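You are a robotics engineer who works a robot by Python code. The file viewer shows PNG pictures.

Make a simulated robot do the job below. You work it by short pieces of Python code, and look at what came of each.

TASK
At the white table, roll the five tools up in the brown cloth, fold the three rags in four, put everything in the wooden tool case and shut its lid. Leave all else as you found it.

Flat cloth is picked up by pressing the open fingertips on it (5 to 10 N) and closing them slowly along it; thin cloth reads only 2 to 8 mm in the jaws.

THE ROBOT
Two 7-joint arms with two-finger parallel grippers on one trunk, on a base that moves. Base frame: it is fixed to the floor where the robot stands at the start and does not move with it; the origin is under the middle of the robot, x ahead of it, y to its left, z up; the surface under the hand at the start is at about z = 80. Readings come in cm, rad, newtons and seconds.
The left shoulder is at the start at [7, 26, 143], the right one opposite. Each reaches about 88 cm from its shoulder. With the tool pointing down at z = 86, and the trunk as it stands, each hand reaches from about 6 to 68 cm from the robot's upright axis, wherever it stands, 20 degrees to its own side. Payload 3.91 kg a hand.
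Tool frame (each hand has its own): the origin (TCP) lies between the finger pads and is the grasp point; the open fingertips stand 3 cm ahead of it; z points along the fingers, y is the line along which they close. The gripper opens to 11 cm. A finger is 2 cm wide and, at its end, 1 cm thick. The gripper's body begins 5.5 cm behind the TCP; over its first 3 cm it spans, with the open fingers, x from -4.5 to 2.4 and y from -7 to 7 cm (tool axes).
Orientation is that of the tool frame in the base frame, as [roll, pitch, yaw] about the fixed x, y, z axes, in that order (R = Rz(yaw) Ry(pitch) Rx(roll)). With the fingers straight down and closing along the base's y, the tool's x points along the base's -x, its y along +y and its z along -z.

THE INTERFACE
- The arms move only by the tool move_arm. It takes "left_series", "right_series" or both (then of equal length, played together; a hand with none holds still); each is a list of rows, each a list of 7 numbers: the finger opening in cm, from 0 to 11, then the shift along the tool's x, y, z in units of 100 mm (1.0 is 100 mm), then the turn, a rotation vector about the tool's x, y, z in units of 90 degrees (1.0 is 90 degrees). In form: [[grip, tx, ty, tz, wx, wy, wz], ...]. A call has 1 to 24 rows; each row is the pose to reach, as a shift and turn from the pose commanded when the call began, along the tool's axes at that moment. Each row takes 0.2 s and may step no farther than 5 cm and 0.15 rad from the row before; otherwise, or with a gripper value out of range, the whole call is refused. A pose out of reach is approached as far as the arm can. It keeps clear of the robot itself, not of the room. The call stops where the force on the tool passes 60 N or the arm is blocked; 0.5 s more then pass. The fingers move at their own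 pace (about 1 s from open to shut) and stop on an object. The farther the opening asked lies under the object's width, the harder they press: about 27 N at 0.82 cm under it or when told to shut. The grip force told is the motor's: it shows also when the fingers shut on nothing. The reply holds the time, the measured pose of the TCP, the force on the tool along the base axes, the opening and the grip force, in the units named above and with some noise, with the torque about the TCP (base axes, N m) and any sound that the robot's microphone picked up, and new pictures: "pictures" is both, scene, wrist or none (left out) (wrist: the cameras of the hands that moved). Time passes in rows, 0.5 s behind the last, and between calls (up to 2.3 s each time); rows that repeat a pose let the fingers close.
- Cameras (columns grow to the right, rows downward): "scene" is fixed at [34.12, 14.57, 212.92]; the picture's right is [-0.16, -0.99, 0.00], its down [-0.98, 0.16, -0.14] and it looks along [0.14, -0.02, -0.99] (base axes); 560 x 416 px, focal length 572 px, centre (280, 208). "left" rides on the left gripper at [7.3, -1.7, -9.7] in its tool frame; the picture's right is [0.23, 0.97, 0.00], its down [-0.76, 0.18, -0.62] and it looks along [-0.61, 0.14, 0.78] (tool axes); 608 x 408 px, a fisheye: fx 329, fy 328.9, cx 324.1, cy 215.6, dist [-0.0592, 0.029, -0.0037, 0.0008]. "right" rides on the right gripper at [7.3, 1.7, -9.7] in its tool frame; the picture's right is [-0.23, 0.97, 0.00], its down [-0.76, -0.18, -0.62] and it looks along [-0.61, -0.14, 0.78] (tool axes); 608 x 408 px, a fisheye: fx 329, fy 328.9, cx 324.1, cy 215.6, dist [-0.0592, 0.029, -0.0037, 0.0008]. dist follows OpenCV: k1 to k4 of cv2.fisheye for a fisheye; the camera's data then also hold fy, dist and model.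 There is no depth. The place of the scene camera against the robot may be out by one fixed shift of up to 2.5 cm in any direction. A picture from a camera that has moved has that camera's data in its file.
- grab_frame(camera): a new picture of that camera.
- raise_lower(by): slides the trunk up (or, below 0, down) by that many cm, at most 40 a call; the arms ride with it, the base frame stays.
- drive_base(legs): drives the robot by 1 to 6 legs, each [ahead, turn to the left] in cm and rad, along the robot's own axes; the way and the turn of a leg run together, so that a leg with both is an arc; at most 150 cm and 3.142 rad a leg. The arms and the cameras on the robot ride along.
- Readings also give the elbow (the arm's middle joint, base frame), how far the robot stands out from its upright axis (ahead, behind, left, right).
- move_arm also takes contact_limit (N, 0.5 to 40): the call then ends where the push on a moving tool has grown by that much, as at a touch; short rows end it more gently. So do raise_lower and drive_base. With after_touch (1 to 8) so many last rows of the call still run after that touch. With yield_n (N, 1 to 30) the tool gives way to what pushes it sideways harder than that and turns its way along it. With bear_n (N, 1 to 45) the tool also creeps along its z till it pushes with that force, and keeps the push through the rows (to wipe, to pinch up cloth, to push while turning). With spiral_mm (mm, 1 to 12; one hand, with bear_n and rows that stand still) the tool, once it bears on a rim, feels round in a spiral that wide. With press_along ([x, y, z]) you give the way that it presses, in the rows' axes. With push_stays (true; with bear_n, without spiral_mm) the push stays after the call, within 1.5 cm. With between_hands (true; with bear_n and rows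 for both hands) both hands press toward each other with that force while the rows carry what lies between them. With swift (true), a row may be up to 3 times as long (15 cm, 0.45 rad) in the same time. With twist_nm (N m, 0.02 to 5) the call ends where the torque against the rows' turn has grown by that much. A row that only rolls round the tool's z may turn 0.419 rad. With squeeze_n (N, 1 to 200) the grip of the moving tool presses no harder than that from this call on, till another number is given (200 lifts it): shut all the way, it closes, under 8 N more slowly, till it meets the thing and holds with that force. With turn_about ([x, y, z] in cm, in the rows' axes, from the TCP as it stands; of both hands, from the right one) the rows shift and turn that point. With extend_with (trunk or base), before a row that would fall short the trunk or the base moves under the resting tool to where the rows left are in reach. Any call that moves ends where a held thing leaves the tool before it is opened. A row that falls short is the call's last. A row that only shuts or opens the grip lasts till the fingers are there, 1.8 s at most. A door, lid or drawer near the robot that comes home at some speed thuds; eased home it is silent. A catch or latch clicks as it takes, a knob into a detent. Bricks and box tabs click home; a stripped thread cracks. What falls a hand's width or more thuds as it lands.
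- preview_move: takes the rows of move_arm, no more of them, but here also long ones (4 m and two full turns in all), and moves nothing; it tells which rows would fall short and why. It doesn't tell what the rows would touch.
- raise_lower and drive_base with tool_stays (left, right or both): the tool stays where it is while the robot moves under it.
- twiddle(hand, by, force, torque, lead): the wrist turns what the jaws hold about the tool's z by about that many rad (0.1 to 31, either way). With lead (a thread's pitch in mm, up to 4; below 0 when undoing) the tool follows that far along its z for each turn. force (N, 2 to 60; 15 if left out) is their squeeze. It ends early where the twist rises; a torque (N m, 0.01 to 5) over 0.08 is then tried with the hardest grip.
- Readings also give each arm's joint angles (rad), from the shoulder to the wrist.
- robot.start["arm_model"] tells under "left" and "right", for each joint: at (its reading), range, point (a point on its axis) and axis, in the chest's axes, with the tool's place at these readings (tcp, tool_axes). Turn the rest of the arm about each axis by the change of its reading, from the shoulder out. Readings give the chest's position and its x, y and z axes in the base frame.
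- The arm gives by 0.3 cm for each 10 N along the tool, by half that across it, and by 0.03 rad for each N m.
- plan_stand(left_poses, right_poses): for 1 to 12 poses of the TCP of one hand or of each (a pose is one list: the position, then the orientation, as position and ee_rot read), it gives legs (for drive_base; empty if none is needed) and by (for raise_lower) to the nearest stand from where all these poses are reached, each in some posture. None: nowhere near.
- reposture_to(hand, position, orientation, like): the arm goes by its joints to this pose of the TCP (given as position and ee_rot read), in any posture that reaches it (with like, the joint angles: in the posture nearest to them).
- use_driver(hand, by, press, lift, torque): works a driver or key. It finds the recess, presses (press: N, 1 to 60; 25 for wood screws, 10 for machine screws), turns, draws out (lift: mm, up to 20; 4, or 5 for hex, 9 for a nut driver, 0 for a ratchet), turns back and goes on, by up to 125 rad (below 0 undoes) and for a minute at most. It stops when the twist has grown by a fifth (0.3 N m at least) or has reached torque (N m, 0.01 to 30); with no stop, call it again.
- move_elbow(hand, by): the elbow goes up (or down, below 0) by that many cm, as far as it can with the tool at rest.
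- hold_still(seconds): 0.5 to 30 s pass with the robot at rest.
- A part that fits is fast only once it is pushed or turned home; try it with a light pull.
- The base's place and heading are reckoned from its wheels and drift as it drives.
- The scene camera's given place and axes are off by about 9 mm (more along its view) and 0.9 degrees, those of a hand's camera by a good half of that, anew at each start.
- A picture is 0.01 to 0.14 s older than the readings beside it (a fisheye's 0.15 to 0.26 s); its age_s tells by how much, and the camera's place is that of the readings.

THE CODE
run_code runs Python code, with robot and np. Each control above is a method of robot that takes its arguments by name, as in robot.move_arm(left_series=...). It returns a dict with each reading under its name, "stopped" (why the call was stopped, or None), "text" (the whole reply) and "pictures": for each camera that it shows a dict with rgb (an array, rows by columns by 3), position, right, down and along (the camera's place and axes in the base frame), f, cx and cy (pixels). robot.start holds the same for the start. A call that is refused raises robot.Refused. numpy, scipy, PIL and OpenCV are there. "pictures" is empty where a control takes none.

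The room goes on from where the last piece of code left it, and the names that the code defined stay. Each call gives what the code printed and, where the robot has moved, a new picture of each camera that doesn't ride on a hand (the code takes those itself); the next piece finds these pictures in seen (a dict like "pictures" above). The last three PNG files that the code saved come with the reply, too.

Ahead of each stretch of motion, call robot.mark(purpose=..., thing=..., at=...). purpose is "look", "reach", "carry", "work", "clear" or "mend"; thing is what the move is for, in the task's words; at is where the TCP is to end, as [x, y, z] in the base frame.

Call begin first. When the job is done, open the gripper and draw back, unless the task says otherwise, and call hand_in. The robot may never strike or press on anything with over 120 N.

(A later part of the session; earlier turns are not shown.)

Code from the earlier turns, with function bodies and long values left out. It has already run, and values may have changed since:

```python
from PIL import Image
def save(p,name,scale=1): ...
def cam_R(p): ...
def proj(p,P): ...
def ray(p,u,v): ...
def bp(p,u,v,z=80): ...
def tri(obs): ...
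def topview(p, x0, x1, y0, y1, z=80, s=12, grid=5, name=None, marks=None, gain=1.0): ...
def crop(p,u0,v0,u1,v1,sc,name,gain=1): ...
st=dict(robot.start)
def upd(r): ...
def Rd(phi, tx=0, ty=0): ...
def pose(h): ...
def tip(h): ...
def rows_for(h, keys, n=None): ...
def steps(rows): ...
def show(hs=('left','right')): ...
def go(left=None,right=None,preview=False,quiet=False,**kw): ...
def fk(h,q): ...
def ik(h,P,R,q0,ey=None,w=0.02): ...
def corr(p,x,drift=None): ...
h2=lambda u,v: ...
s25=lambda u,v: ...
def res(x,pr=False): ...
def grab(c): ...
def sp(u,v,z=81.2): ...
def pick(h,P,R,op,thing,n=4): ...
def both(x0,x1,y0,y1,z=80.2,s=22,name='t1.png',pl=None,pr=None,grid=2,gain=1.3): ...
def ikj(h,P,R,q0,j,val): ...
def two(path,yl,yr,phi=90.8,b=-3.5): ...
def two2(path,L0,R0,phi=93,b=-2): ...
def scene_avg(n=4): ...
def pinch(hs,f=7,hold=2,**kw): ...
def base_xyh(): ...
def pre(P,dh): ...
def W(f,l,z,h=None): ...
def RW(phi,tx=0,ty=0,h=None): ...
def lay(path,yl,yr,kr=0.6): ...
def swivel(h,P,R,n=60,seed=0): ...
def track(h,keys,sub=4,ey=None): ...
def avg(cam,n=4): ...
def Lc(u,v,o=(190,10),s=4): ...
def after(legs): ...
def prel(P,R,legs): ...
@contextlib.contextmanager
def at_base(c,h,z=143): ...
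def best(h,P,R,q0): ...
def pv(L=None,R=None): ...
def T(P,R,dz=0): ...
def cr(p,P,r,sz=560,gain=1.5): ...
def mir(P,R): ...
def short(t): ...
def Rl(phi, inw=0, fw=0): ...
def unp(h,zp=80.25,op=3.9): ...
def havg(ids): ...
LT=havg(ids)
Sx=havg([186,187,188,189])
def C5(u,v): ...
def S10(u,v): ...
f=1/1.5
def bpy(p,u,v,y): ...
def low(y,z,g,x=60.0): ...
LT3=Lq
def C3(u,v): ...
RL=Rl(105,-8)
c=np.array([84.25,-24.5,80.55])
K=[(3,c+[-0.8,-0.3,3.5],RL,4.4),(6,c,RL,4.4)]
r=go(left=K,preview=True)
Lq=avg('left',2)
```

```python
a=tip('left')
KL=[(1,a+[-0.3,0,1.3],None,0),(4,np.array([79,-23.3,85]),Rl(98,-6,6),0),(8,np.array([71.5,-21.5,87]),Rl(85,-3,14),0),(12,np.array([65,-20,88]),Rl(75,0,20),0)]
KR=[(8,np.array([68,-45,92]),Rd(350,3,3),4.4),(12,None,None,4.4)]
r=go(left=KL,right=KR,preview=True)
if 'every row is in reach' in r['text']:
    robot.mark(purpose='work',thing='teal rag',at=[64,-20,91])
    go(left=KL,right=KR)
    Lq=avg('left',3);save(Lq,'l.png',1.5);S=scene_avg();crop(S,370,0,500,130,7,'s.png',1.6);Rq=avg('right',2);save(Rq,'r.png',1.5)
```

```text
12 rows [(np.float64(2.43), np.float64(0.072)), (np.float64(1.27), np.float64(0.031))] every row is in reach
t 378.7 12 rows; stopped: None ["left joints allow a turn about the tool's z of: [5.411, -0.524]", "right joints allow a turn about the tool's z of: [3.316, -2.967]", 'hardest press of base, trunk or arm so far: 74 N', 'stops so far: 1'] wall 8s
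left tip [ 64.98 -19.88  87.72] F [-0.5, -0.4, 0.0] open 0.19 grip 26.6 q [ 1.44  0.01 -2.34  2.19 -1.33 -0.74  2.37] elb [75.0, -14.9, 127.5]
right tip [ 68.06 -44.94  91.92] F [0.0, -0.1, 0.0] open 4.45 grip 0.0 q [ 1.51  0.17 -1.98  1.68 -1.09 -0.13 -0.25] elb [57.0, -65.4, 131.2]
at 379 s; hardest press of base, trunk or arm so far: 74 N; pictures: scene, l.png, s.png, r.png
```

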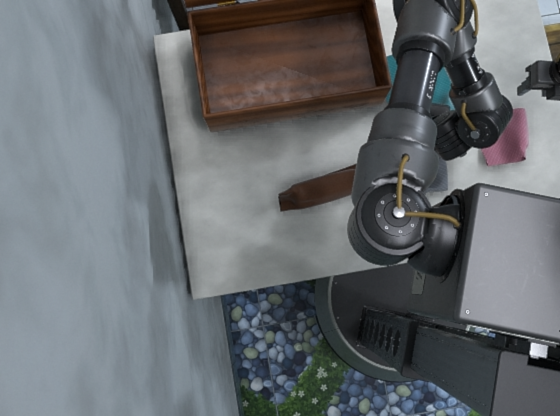

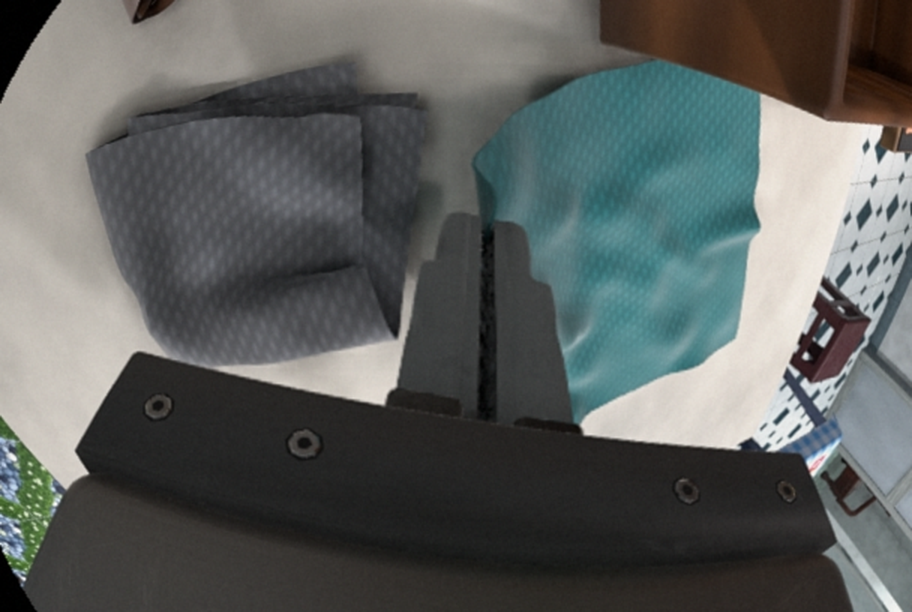

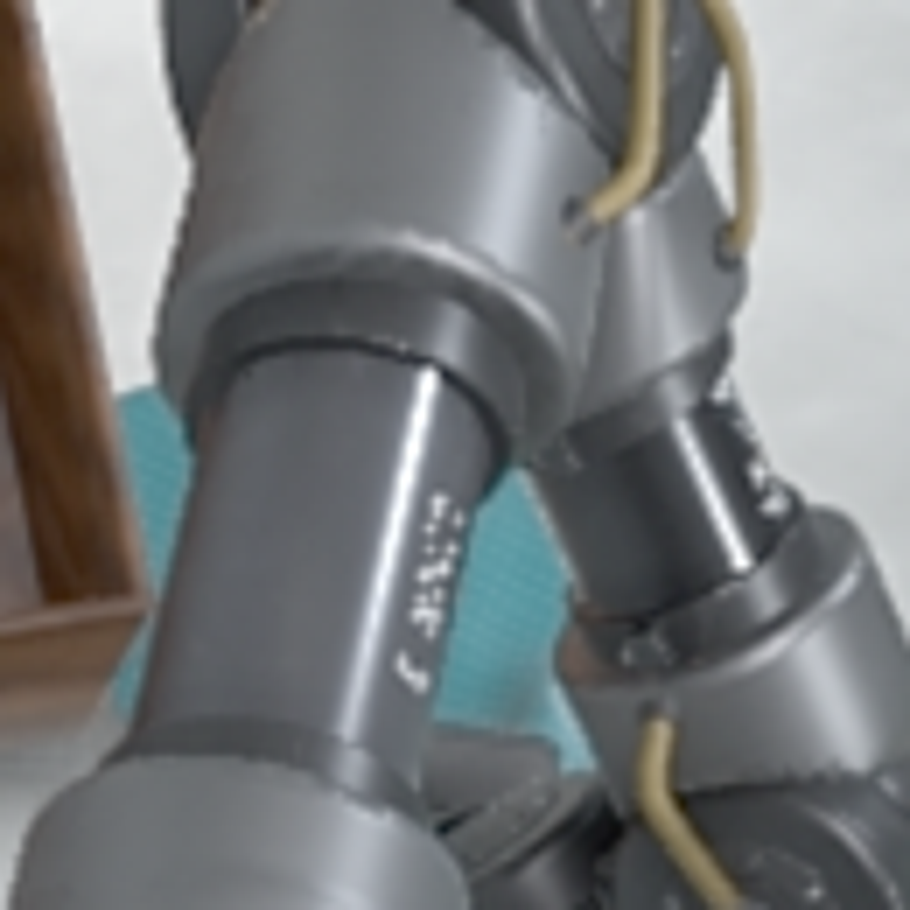

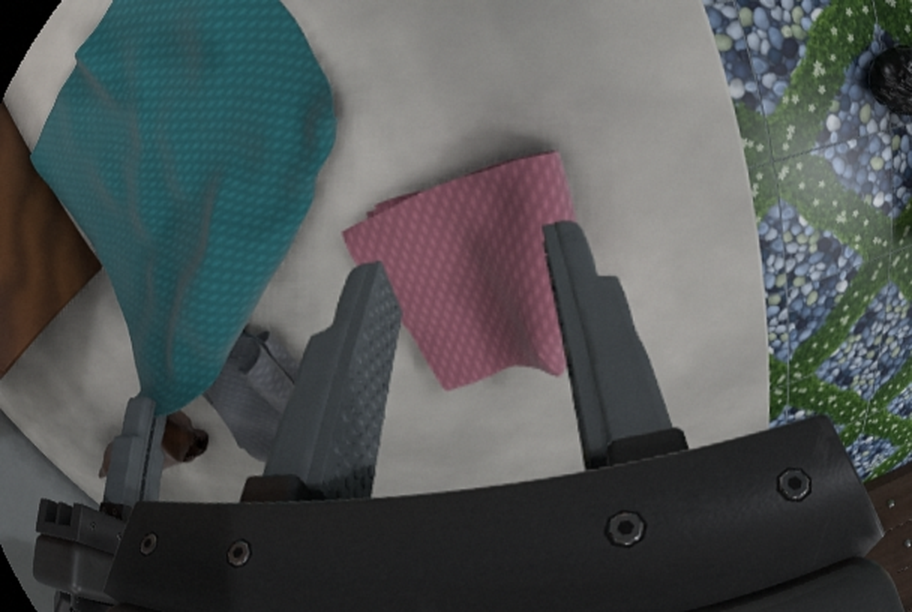

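```python
both(60,98,-42,-8,z=80.3,s=17,pl=Lq,pr=Rq,gain=1.7)
crop(Rq,0,0,260,300,3.6,'r.png',1.9)
crop(Lq,300,20,540,300,3.6,'l.png',1.6)
```

```text
at 379 s; hardest press of base, trunk or arm so far: 74 N; pictures: t1.png, r.png, l.png
```

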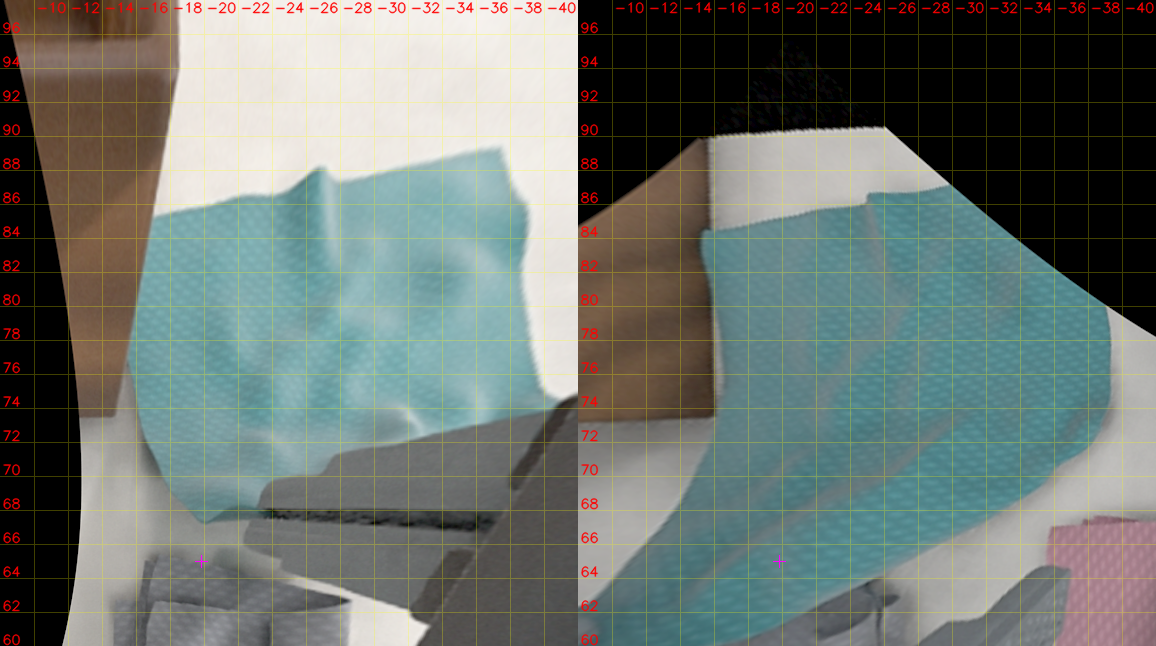

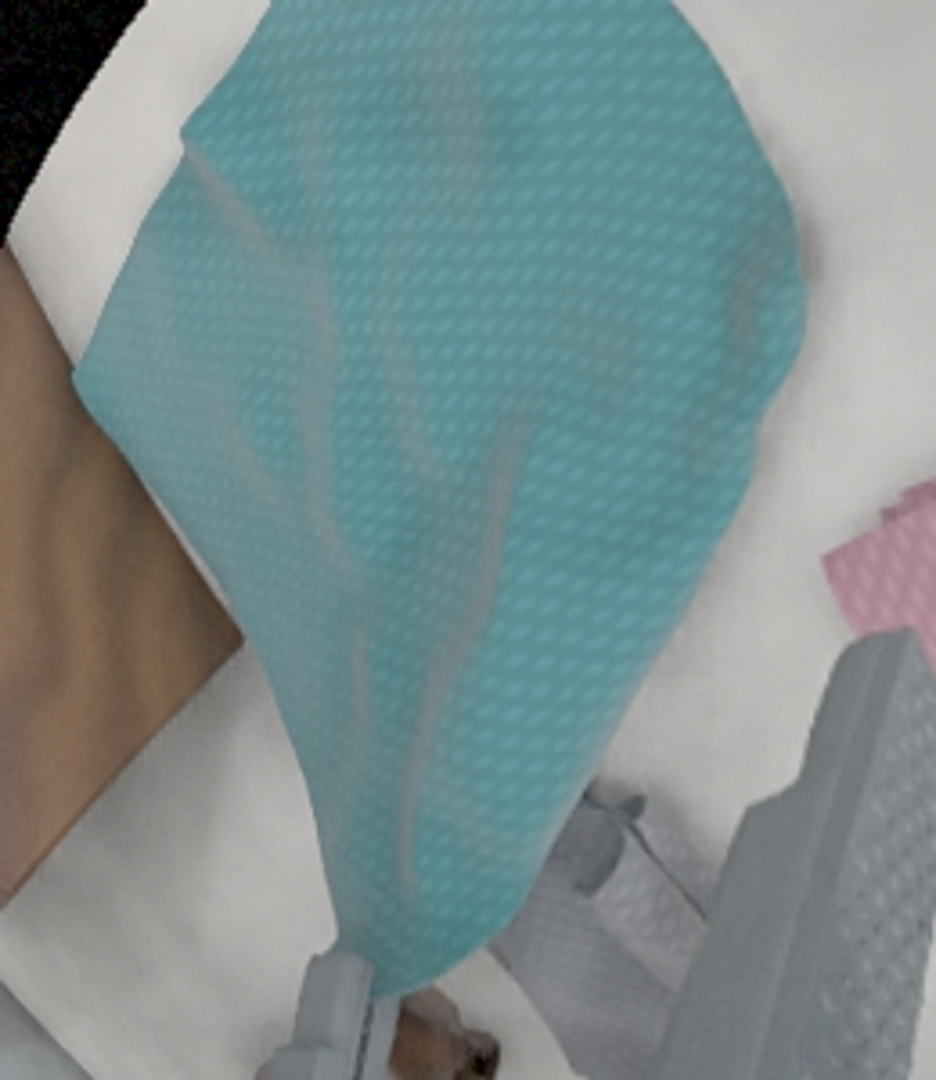

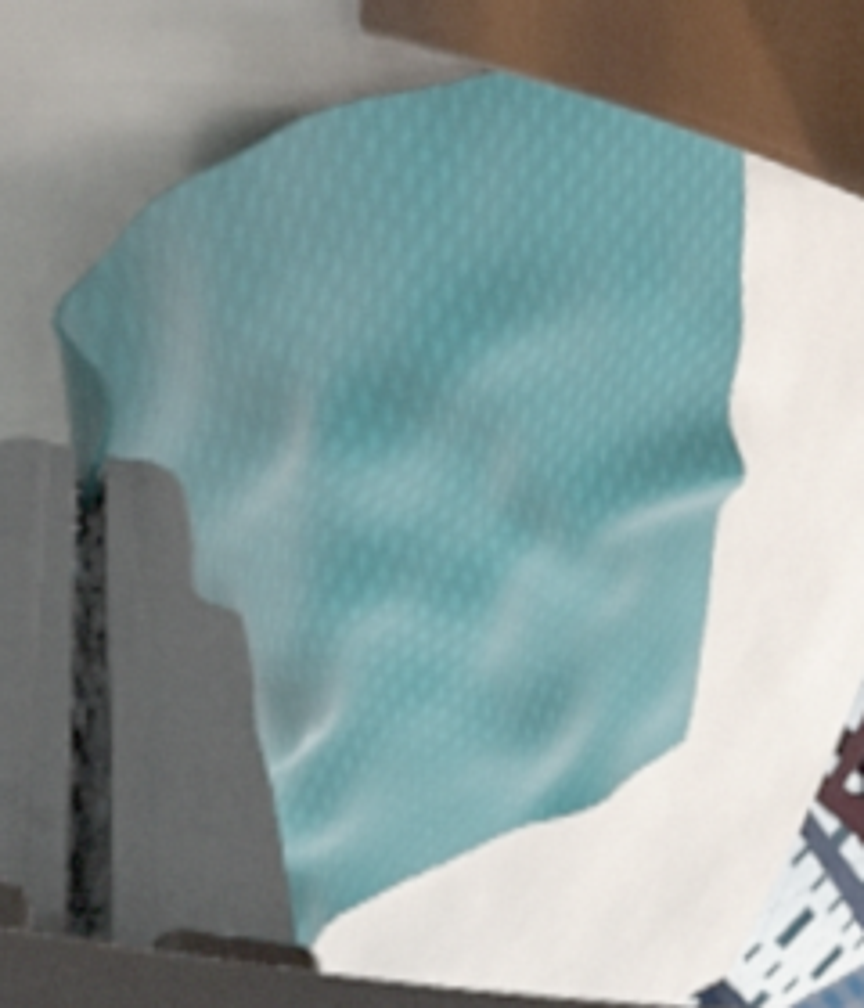

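```python
c3=bp(Lq,738*f,337*f,80.2);print(c3,bp(Rq,30*f,157*f,80.5))
for t,dz in [(8,8),(12,8),(12,14),(16,8)]:
    legs=[[0,np.radians(t)]]
    L=[T((70,-24,92),Rl(85,0,8),dz),T((77,-30,86),Rl(100,6,0),dz),T((77,-30,80),Rl(100,6,0),dz),T((84,-32,97),Rl(95,5,10),dz),T((88.5,-32.5,106),Rl(90,5,22),dz),T((79,-32.5,96),Rl(90,6,15),dz),T((68,-32.5,90),Rl(90,7,8),dz),T((78,-32.8,80.3),Rl(90,5,0),dz)]
    R_=[T((78,-52,92),Rl(290,5,5),dz),T((80,-51.5,86),Rl(280,5,0),dz),T((80,-51.5,81),Rl(280,5,0),dz),T((85,-52.5,97),Rl(275,4,15),dz),T((88.5,-53,106),Rl(270,4,28),dz),T((79,-53,96),Rl(270,4,18),dz),T((68,-53,90),Rl(270,4,10),dz),T((78,-53.5,80.3),Rl(270,4,0),dz)]
    print(t,dz,'fold:',short(pv(L,R_)))
    L2=[T((62,-8,98),Rl(85,0,8),dz)]*7
    R2=[T((80,-40,90),Rl(300,5,5),dz),T((86.3,-36.3,80),Rl(282,5,0),dz),T((77,-52,86),Rd(330,5,10),dz),T((76.5,-62.6,83),Rd(360,12,55),dz),T((76.5,-57,79.4),Rd(360,12,55),dz),T((76.5,-50,88),Rd(360,10,20),dz),T((77,-39.5,82),Rd(360,8,-18),dz)]
    print(t,dz,'c3/clamp:',short(pv(L2,R2)))
```

```text
[ 89.92 -37.66  80.2 ] [ 84.2  -15.74  80.5 ]
8 8 fold: every row is in reach
8 8 c3/clamp: left : row 1, 2, 3, 4, 5, 6, 7 row 1: joint 3, 4 at its end 
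12 8 fold: every row is in reach
12 8 c3/clamp: left : row 1, 2, 3, 4, 5, 6, 7 row 1: joint 3, 4 at its end 
12 14 fold: every row is in reach
12 14 c3/clamp: left : row 1, 2, 3, 4, 5, 6, 7 row 1: joint 3, 4 at its end 
16 8 fold: every row is in reach
16 8 c3/clamp: every row is in reach
at 379 s; hardest press of base, trunk or arm so far: 74 N; pictures: scene
```

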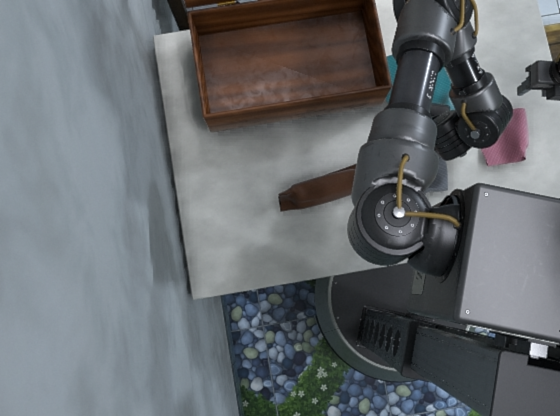

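```python
legs=[[0,np.radians(12)]]
PL,RL=T((72,-23,92),Rl(92,0,6),8);PR,RR=T((85.5,-37.8,89),Rl(282,4,6),8);print(PL,PR)
KL=[(3,np.array([69,-22,85]),Rl(78,0,14),0),(4,np.array([69.5,-22.2,84.8]),None,2.5),(5,np.array([69.4,-22.4,85.5]),None,3.5),(8,np.array([69.3,-26,93]),Rl(79,0,10),4.4),(11,PL,RL,4.4)]
KR=[(11,PR,RR,4.5)]
r=go(left=KL,right=KR,preview=True)
if 'every row is in reach' in r['text']:
    robot.mark(purpose='reach',thing='teal rag',at=[85,-38,92])
    go(left=KL,right=KR)
    r=upd(robot.drive_base(legs=[[0,float(np.radians(12))]]));print(r['stopped'],base_xyh())
    r=upd(robot.raise_lower(by=-8));print(r['stopped']);show(['left','right']);print(base_xyh(),st['chest position'])
    Lp=avg('left',2);Rp=avg('right',3);both(62,96,-46,-10,s=16,pl=Lp,pr=Rp,gain=1.6);save(Rp,'r.png',1.5)
```

```text
[ 70.85 -32.71 100.  ] [ 80.98 -50.    97.  ]
12 rows [(np.float64(3.45), np.float64(0.047)), (np.float64(1.52), np.float64(0.145))] every row is in reach
t 381.8 12 rows; stopped: None ["left joints allow a turn about the tool's z of: [5.061, -1.047]", "right joints allow a turn about the tool's z of: [2.443, -4.189]", 'hardest press of base, trunk or arm so far: 74 N', 'stops so far: 1'] wall 6s
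left tip [ 70.83 -32.8  100.01] F [-0.3, 0.2, -0.3] open 4.46 grip 0.2 q [ 1.72  0.09 -1.98  1.88 -1.18 -0.07  1.94] elb [76.3, -12.7, 139.1]
right tip [ 80.91 -50.    97.1 ] F [0.1, 0.2, 0.2] open 4.45 grip 0.1 q [ 1.5   0.11 -1.75  1.12 -1.26 -0.02  0.67] elb [58.0, -63.2, 131.2]
None (array([ 25.22, -22.21]), np.float64(-8.006945057536251))
None
left tip [ 71.88 -23.06  91.97] F [-0.5, 0.0, -0.2] open 4.46 grip 0.1 q [ 1.72  0.09 -1.99  1.88 -1.18 -0.08  1.94] elb [73.2, -2.21, 131.1]
right tip [ 85.39 -37.81  89.18] F [0.0, 0.0, 0.2] open 4.45 grip 0.1 q [ 1.5   0.11 -1.75  1.12 -1.26 -0.02  0.67] elb [65.8, -55.4, 123.3]
(array([ 25.15, -22.37]), np.float64(-8.001271536773148)) [25.15, -22.37, 126.64]
at 385 s; hardest press of base, trunk or arm so far: 74 N; pictures: scene, t1.png, r.png
```

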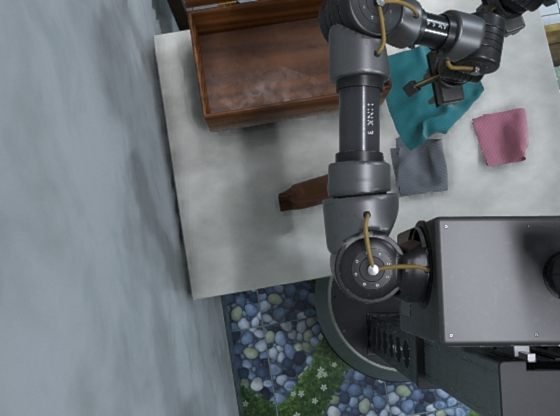

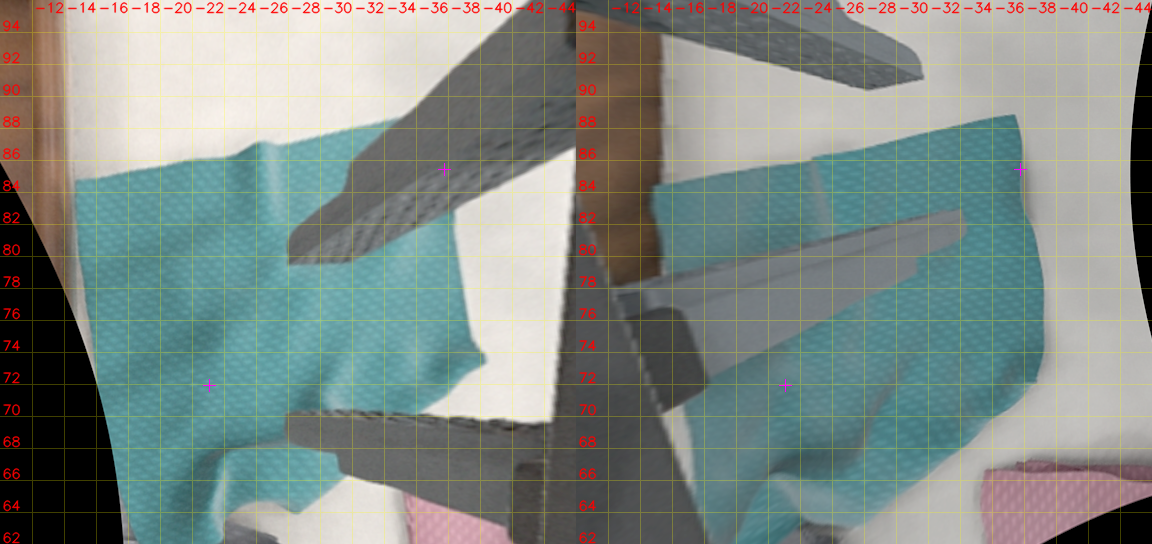

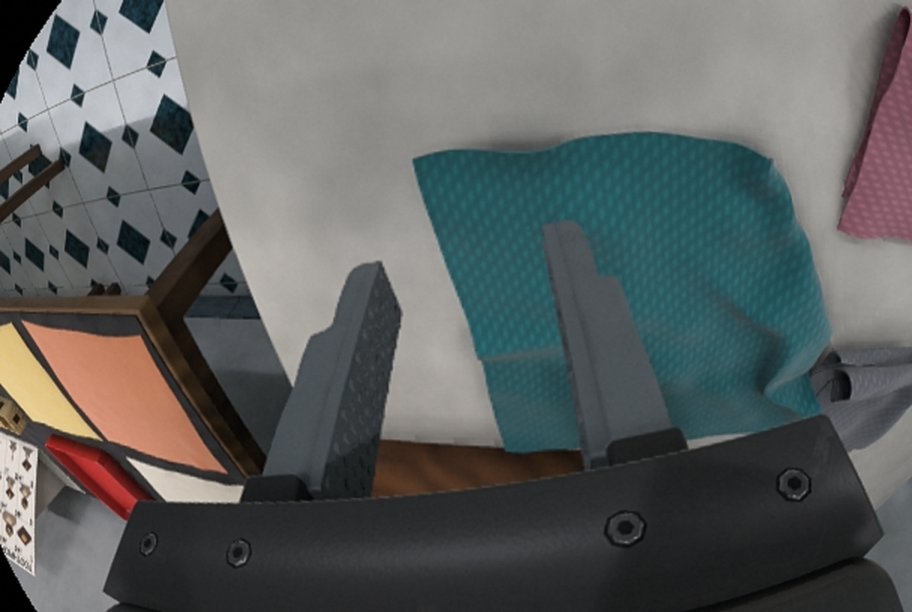

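```python
c3=bp(Rp,413*f,158*f,80.2);print(c3)
cR=c3[:2]+2.7*np.array([-0.98,-0.19])+1.7*np.array([-0.19,0.98]);RR=Rl(281,4)
K=[(2,np.r_[cR,84.0],RR,4.5),(5,np.r_[cR,80.45],RR,4.5)]
r=go(right=K,preview=True)
if 'every row is in reach' in r['text']:
    robot.mark(purpose='reach',thing='teal rag',at=[cR[0],cR[1],83.4])
    go(right=K)
    R0_=grab('right')
    pinch(['right'],f=7,hold=2)
    Rp=grab('right')
    Image.fromarray(np.hstack([cr(R0_,tip('right'),110),cr(Rp,tip('right'),110)])).save('t1.png')
```

```text
[ 88.79 -37.45  80.2 ]
5 rows [(np.float64(2.73), np.float64(0.065))] every row is in reach
t 386.4 5 rows; stopped: None ["right joints allow a turn about the tool's z of: [3.142, -4.014]", 'hardest press of base, trunk or arm so far: 74 N', 'stops so far: 1'] wall 1s
right tip [ 85.86 -36.29  80.42] F [-0.1, 0.0, 0.1] open 4.45 grip 0.1 q [ 1.37 -0.12 -1.96  0.62 -1.15  0.24  0.49] elb [65.4, -46.8, 118.0]
t 390.8 None [] wall 12
right tip [ 85.95 -36.22  80.25] F [0.2, -0.1, 7.3] open 0.26 grip 27.1 q [ 1.36 -0.13 -1.96  0.6  -1.15  0.23  0.48] elb [65.3, -46.6, 117.8]
at 391 s; hardest press of base, trunk or arm so far: 74 N; pictures: scene, t1.png
```

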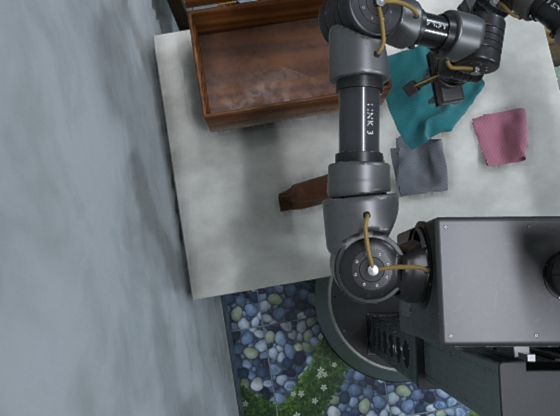

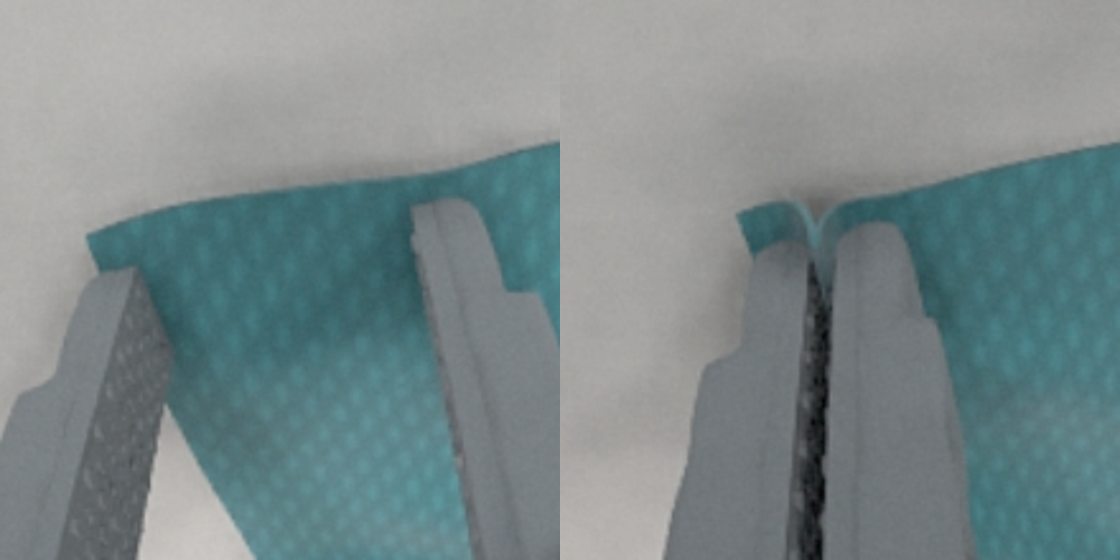

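```python
b=tip('right')
KR=[(1,b+[0,-0.3,1.0],None,0),(8,np.array([85.3,-47.5,82.5]),Rl(274,4,2),0)]
KL=[(3,np.array([74,-23.5,92]),Rl(90,0,6),4.4),(8,np.array([82,-25.5,90]),Rl(88,-3,3),4.5)]
r=go(left=KL,right=KR,preview=True)
if 'every row is in reach' in r['text']:
    robot.mark(purpose='work',thing='teal rag',at=[85.3,-47.5,85.5])
    go(left=KL,right=KR)
    Lp=avg('left',3);Rp=avg('right',2);both(62,96,-52,-12,s=14,pl=Lp,pr=Rp,gain=1.6);save(Lp,'l.png',1.5)
```

```text
8 rows [(np.float64(2.18), np.float64(0.022)), (np.float64(2.09), np.float64(0.024))] every row is in reach
t 392.9 8 rows; stopped: None ["left joints allow a turn about the tool's z of: [4.712, -1.571]", "right joints allow a turn about the tool's z of: [2.793, -4.014]", 'hardest press of base, trunk or arm so far: 74 N', 'stops so far: 1'] wall 6s
left tip [ 82.   -25.59  90.  ] F [-0.6, -0.3, -0.4] open 4.46 grip 0.0 q [ 1.67 -0.04 -2.07  1.3  -1.16  0.17  1.46] elb [72.5, -6.9, 128.9]
right tip [ 85.26 -47.58  82.22] F [-0.1, 0.0, -0.1] open 0.26 grip 26.9 q [ 1.4   0.2  -1.84  0.93 -1.17  0.09  0.55] elb [64.5, -58.9, 119.6]
at 393 s; hardest press of base, trunk or arm so far: 74 N; pictures: scene, t1.png, l.png
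```

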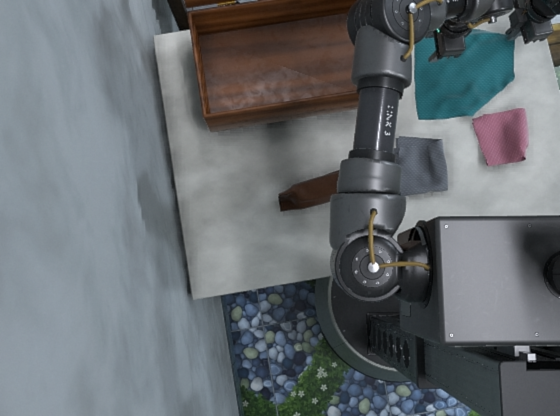

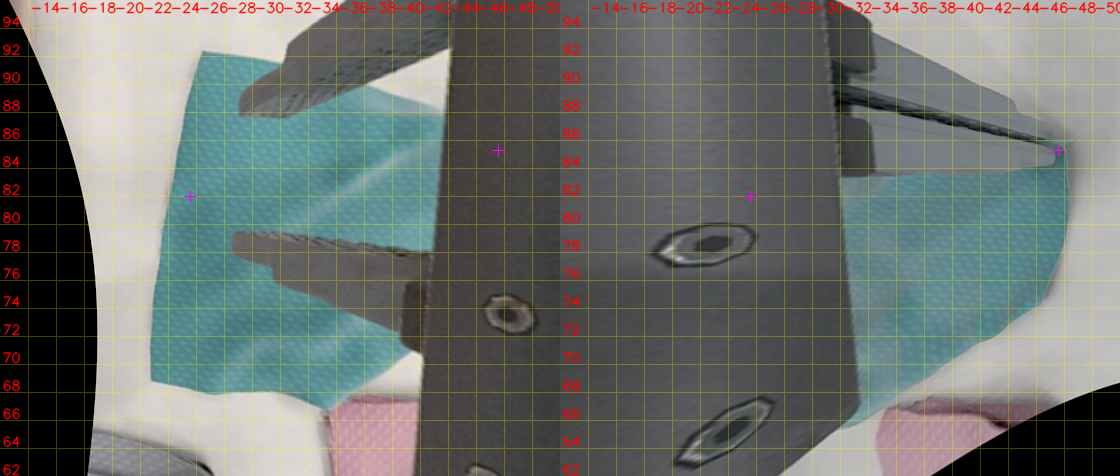

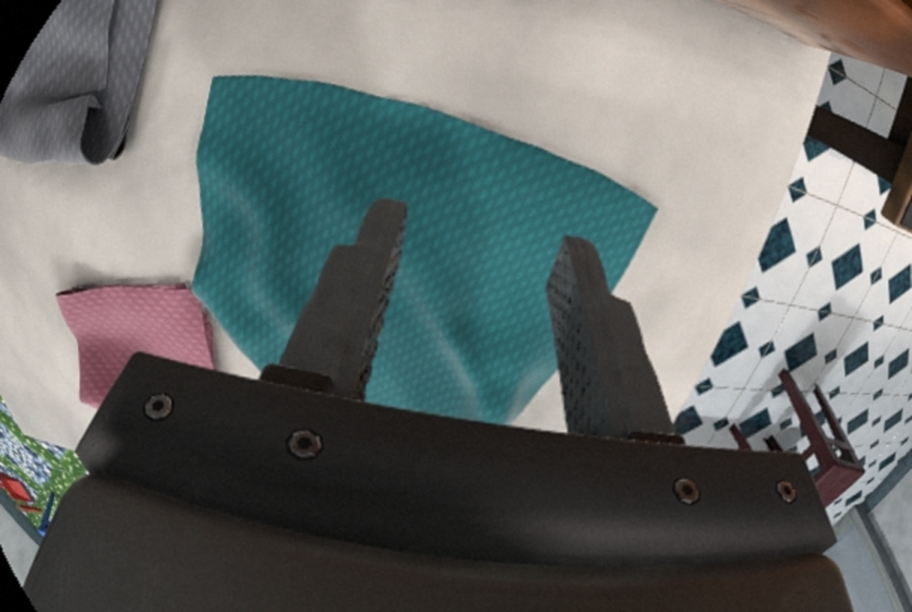

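```python
c4=bp(Lp,658*f,209*f,80.2);print(c4)
cL=c4[:2]+2.7*np.array([-0.985,0.17])+1.7*np.array([-0.17,-0.985]);RL=Rl(80,5)
K=[(3,np.r_[cL[0]-1.2,cL[1]+0.3,84.0],RL,4.5),(6,np.r_[cL,80.45],RL,4.5)]
r=go(left=K,preview=True)
if 'every row is in reach' in r['text']:
    robot.mark(purpose='reach',thing='teal rag',at=[cL[0],cL[1],83.4])
    go(left=K)
    L0_=grab('left')
    if np.linalg.norm(tip('left')-K[-1][1])<0.4:
        pinch(['left'],f=7,hold=2)
    Lp=grab('left')
    Image.fromarray(np.hstack([cr(L0_,tip('left'),110),cr(Lp,tip('left'),110)])).save('t1.png')
```

```text
[ 92.42 -26.52  80.2 ]
6 rows [(np.float64(3.58), np.float64(0.092))] every row is in reach
t 394.9 6 rows; stopped: None ["left joints allow a turn about the tool's z of: [4.189, -2.094]", 'hardest press of base, trunk or arm so far: 74 N', 'stops so far: 1'] wall 4s
left tip [ 89.53 -27.67  80.41] F [-0.5, 0.1, -0.2] open 4.46 grip 0.0 q [ 1.4  -0.24 -2.37  0.49 -0.91  0.59  0.98] elb [69.1, -13.6, 118.2]
t 403.5 None [] wall 29
left tip [ 89.51 -27.77  80.25] F [-1.5, 0.0, 7.0] open 0.37 grip 5.0 q [ 1.38 -0.26 -2.4   0.46 -0.9   0.62  0.98] elb [68.8, -14.1, 117.7]
at 404 s; hardest press of base, trunk or arm so far: 74 N; pictures: scene, t1.png
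```

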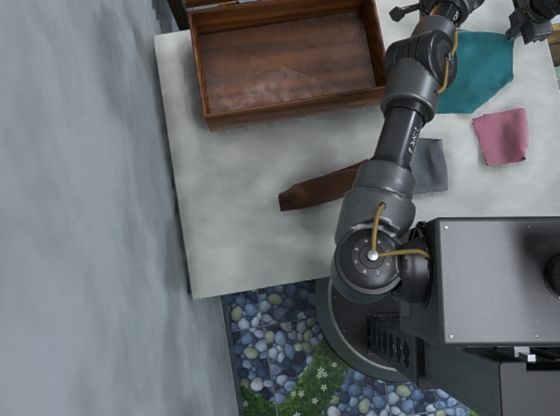

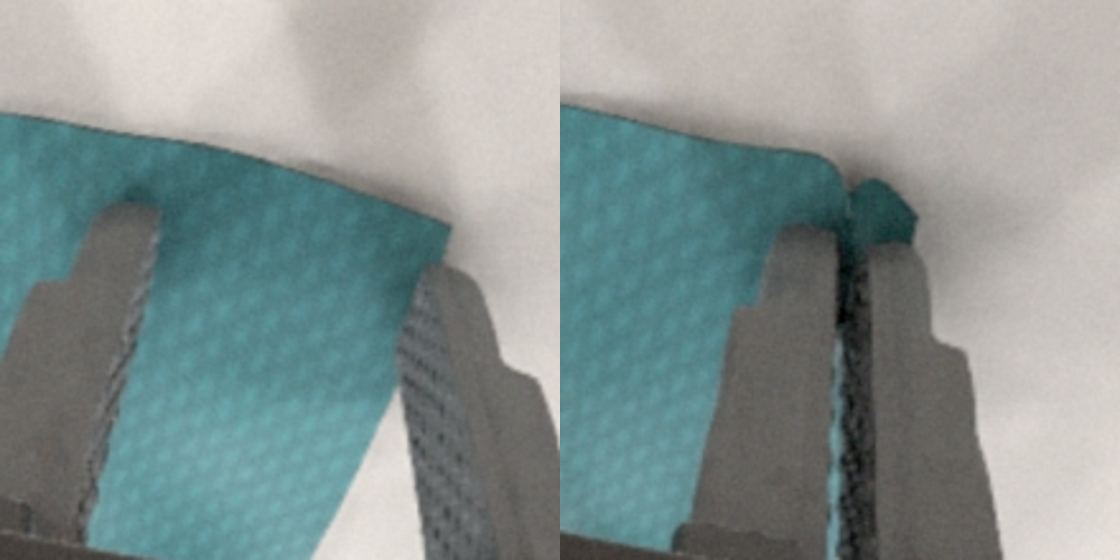

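```python
a,b=tip('left'),tip('right')
KL=[(1,a+[-0.1,0,1.5],None,0),(4,np.array([88.5,-29.5,90]),Rl(84,5,6),0),(8,np.array([88,-32.5,102]),Rl(89,5,16),0),(11,np.array([88,-33.5,108]),Rl(90,5,22),0)]
KR=[(1,b+[0,0,0.8],None,0),(4,np.array([86.2,-49.8,90]),Rl(272,4,9),0),(8,np.array([87.6,-53,102]),Rl(270,4,21),0),(11,np.array([88,-54,108]),Rl(270,4,28),0)]
r=go(left=KL,right=KR,preview=True)
if 'every row is in reach' in r['text']:
    robot.mark(purpose='work',thing='teal rag',at=[87,-33.3,110.8])
    go(left=KL,right=KR)
    Lp=avg('left',2);Rp=avg('right',2);save(Lp,'l.png',1.5);save(Rp,'r.png',1.5)
```

```text
11 rows [(np.float64(3.3), np.float64(0.053)), (np.float64(3.32), np.float64(0.057))] every row is in reach
t 406.2 11 rows; stopped: None ["left joints allow a turn about the tool's z of: [4.887, -1.571]", "right joints allow a turn about the tool's z of: [2.094, -4.014]", 'hardest press of base, trunk or arm so far: 74 N', 'stops so far: 1'] wall 8s
left tip [ 87.87 -33.52 107.62] F [0.1, -0.6, -0.4] open 0.34 grip 4.3 q [ 1.91 -0.09 -1.87  1.29 -1.25  0.03  1.52] elb [70.1, -8.7, 138.3]
right tip [ 87.99 -54.03 107.93] F [0.0, 0.3, 0.0] open 0.26 grip 27.2 q [ 1.76  0.62 -1.62  1.62 -1.24 -0.17  0.84] elb [57.6, -72.7, 132.8]
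at 406 s; hardest press of base, trunk or arm so far: 74 N; pictures: scene, l.png, r.png
```

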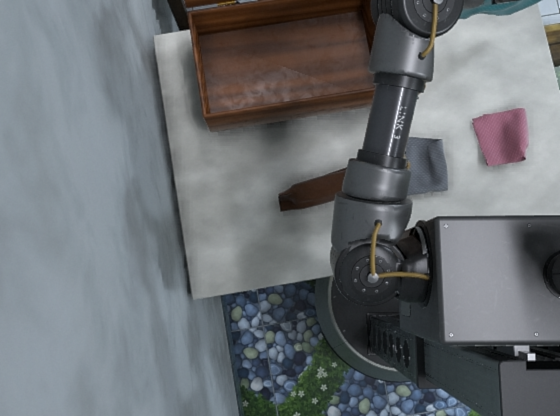

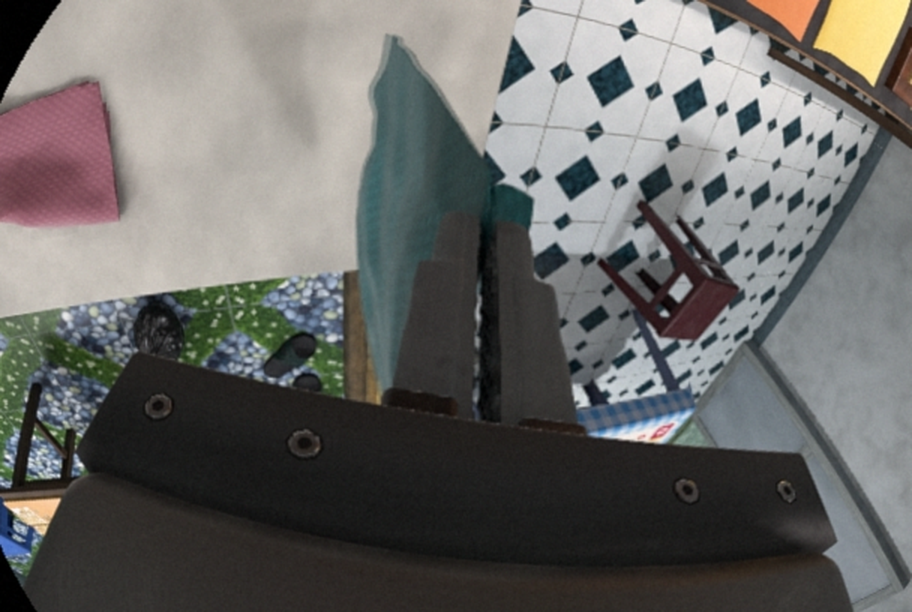

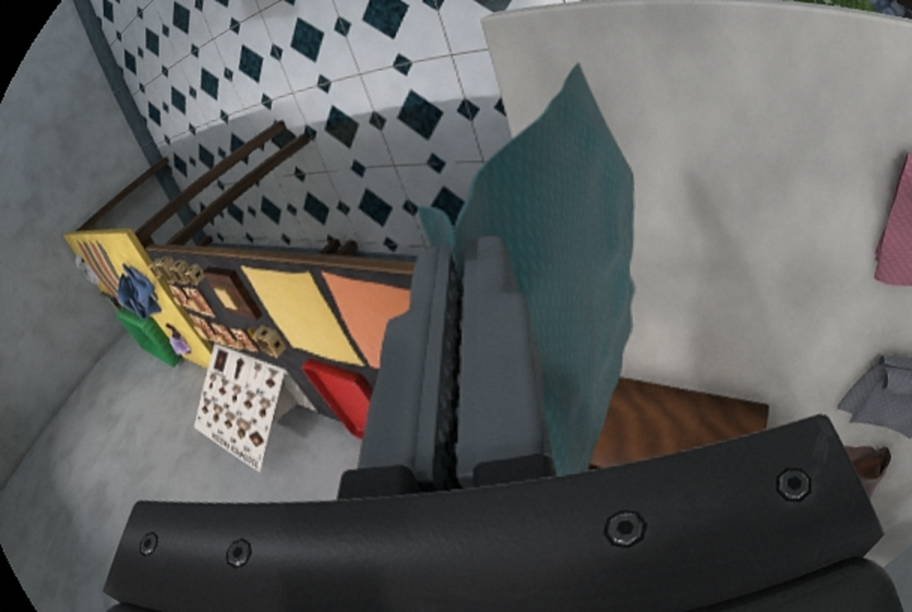

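```python
path=[(2,88.2,105.0,21,27),(4,85.8,101.3,19,24),(7,79.5,95.8,15,18),(10,72.5,91.7,11,13),(13,68,90,8,10)]
KL=[(t,np.array([x,-33.5,z]),Rl(90,5+t*0.2,a),0) for t,x,z,a,b in path]
KR=[(t,np.array([x,-54.0,z]),Rl(270,4,b),0) for t,x,z,a,b in path]
r=go(left=KL,right=KR,preview=True)
if 'every row is in reach' in r['text']:
    robot.mark(purpose='work',thing='teal rag',at=[67.6,-33,93])
    go(left=KL,right=KR)
    Lp=avg('left',2);Rp=avg('right',2);save(Lp,'l.png',1.5);save(Rp,'r.png',1.5);both(62,90,-60,-24,s=16,pl=Lp,pr=Rp)
```

```text
13 rows [(np.float64(2.84), np.float64(0.024)), (np.float64(2.8), np.float64(0.037))] every row is in reach
t 411.8 13 rows; stopped: None ["left joints allow a turn about the tool's z of: [4.887, -1.047]", "right joints allow a turn about the tool's z of: [1.745, -4.189]", 'hardest press of base, trunk or arm so far: 74 N', 'stops so far: 1'] wall 8s
left tip [ 68.01 -33.51  90.06] F [-0.3, 0.1, -0.3] open 0.34 grip 4.3 q [ 1.59 -0.08 -1.87  1.78 -1.2  -0.23  1.98] elb [72.0, -8.8, 126.4]
right tip [ 67.98 -54.12  90.  ] F [0.2, 0.5, 0.1] open 0.26 grip 27.0 q [ 1.49  0.78 -1.76  2.09 -1.25 -0.29  1.13] elb [53.8, -77.3, 123.9]
at 412 s; hardest press of base, trunk or arm so far: 74 N; pictures: scene, l.png, r.png, t1.png
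```

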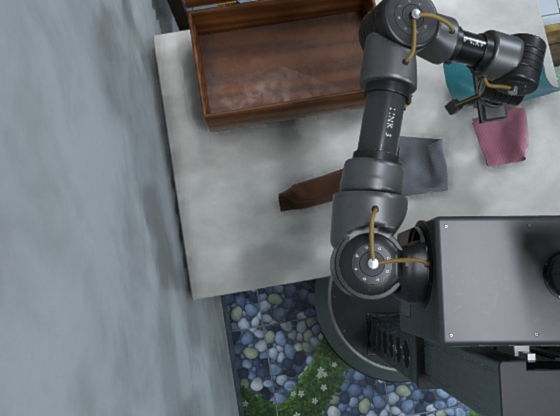

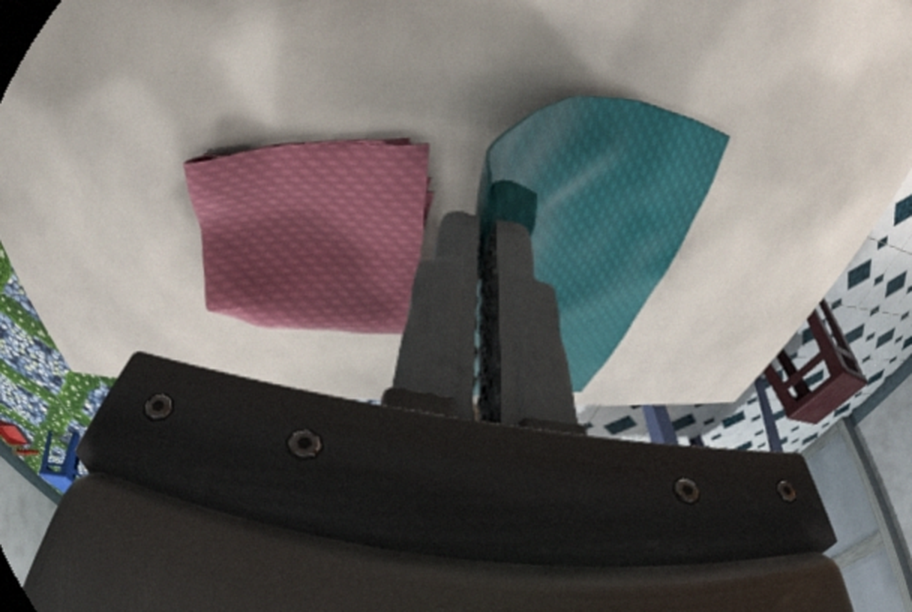

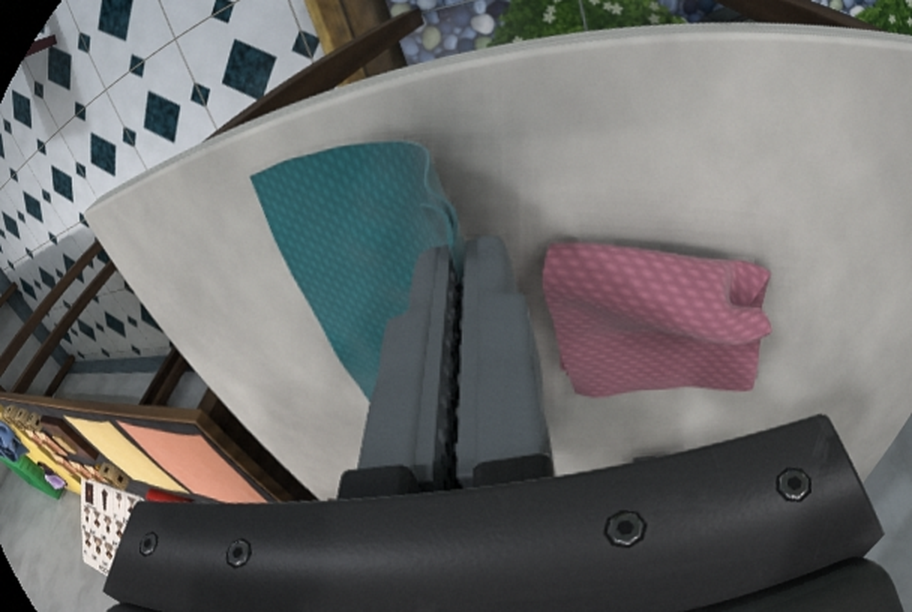

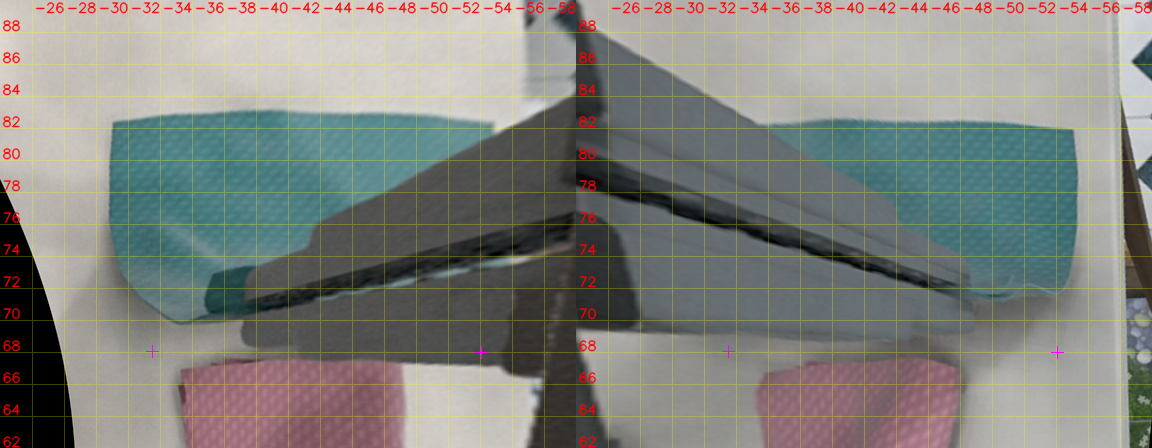

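```python
path=[(2,69.0,88.3,7),(4,71.5,86.9,5),(6,74.9,85.0,2),(8,77.3,82.6,0),(10,78.1,80.9,0)]
KL=[(t,np.array([x,-33.5+0.04*t,z]),Rl(90,7.5-0.3*t,a),0) for t,x,z,a in path]
KR=[(t,np.array([x-0.04*t,-54.0+0.05*t,z]),Rl(270,4,a),0) for t,x,z,a in path]
r=go(left=KL,right=KR,preview=True)
if 'every row is in reach' in r['text']:
    robot.mark(purpose='work',thing='teal rag',at=[78.1,-33,83.9])
    go(left=KL,right=KR)
    Lp=avg('left',2);Rp=avg('right',2);save(Lp,'l.png',1.5);save(Rp,'r.png',1.5);both(64,88,-60,-26,s=17,pl=Lp,pr=Rp)
```

```text
10 rows [(np.float64(2.04), np.float64(0.027)), (np.float64(2.0), np.float64(0.026))] every row is in reach
t 414.5 10 rows; stopped: None ["left joints allow a turn about the tool's z of: [4.712, -1.92]", "right joints allow a turn about the tool's z of: [2.443, -4.014]", 'hardest press of base, trunk or arm so far: 74 N', 'stops so far: 1'] wall 7s
left tip [ 78.02 -33.13  80.82] F [-0.5, -1.0, -0.3] open 0.34 grip 3.6 q [ 1.44 -0.14 -2.02  1.1  -1.05  0.08  1.43] elb [70.8, -10.7, 120.2]
right tip [ 77.8  -53.42  80.96] F [0.1, 2.1, 3.5] open 0.26 grip 27.6 q [ 1.37  0.48 -1.8   1.34 -1.17 -0.05  0.72] elb [60.2, -68.5, 119.0]
at 415 s; hardest press of base, trunk or arm so far: 74 N; pictures: scene, l.png, r.png, t1.png
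```

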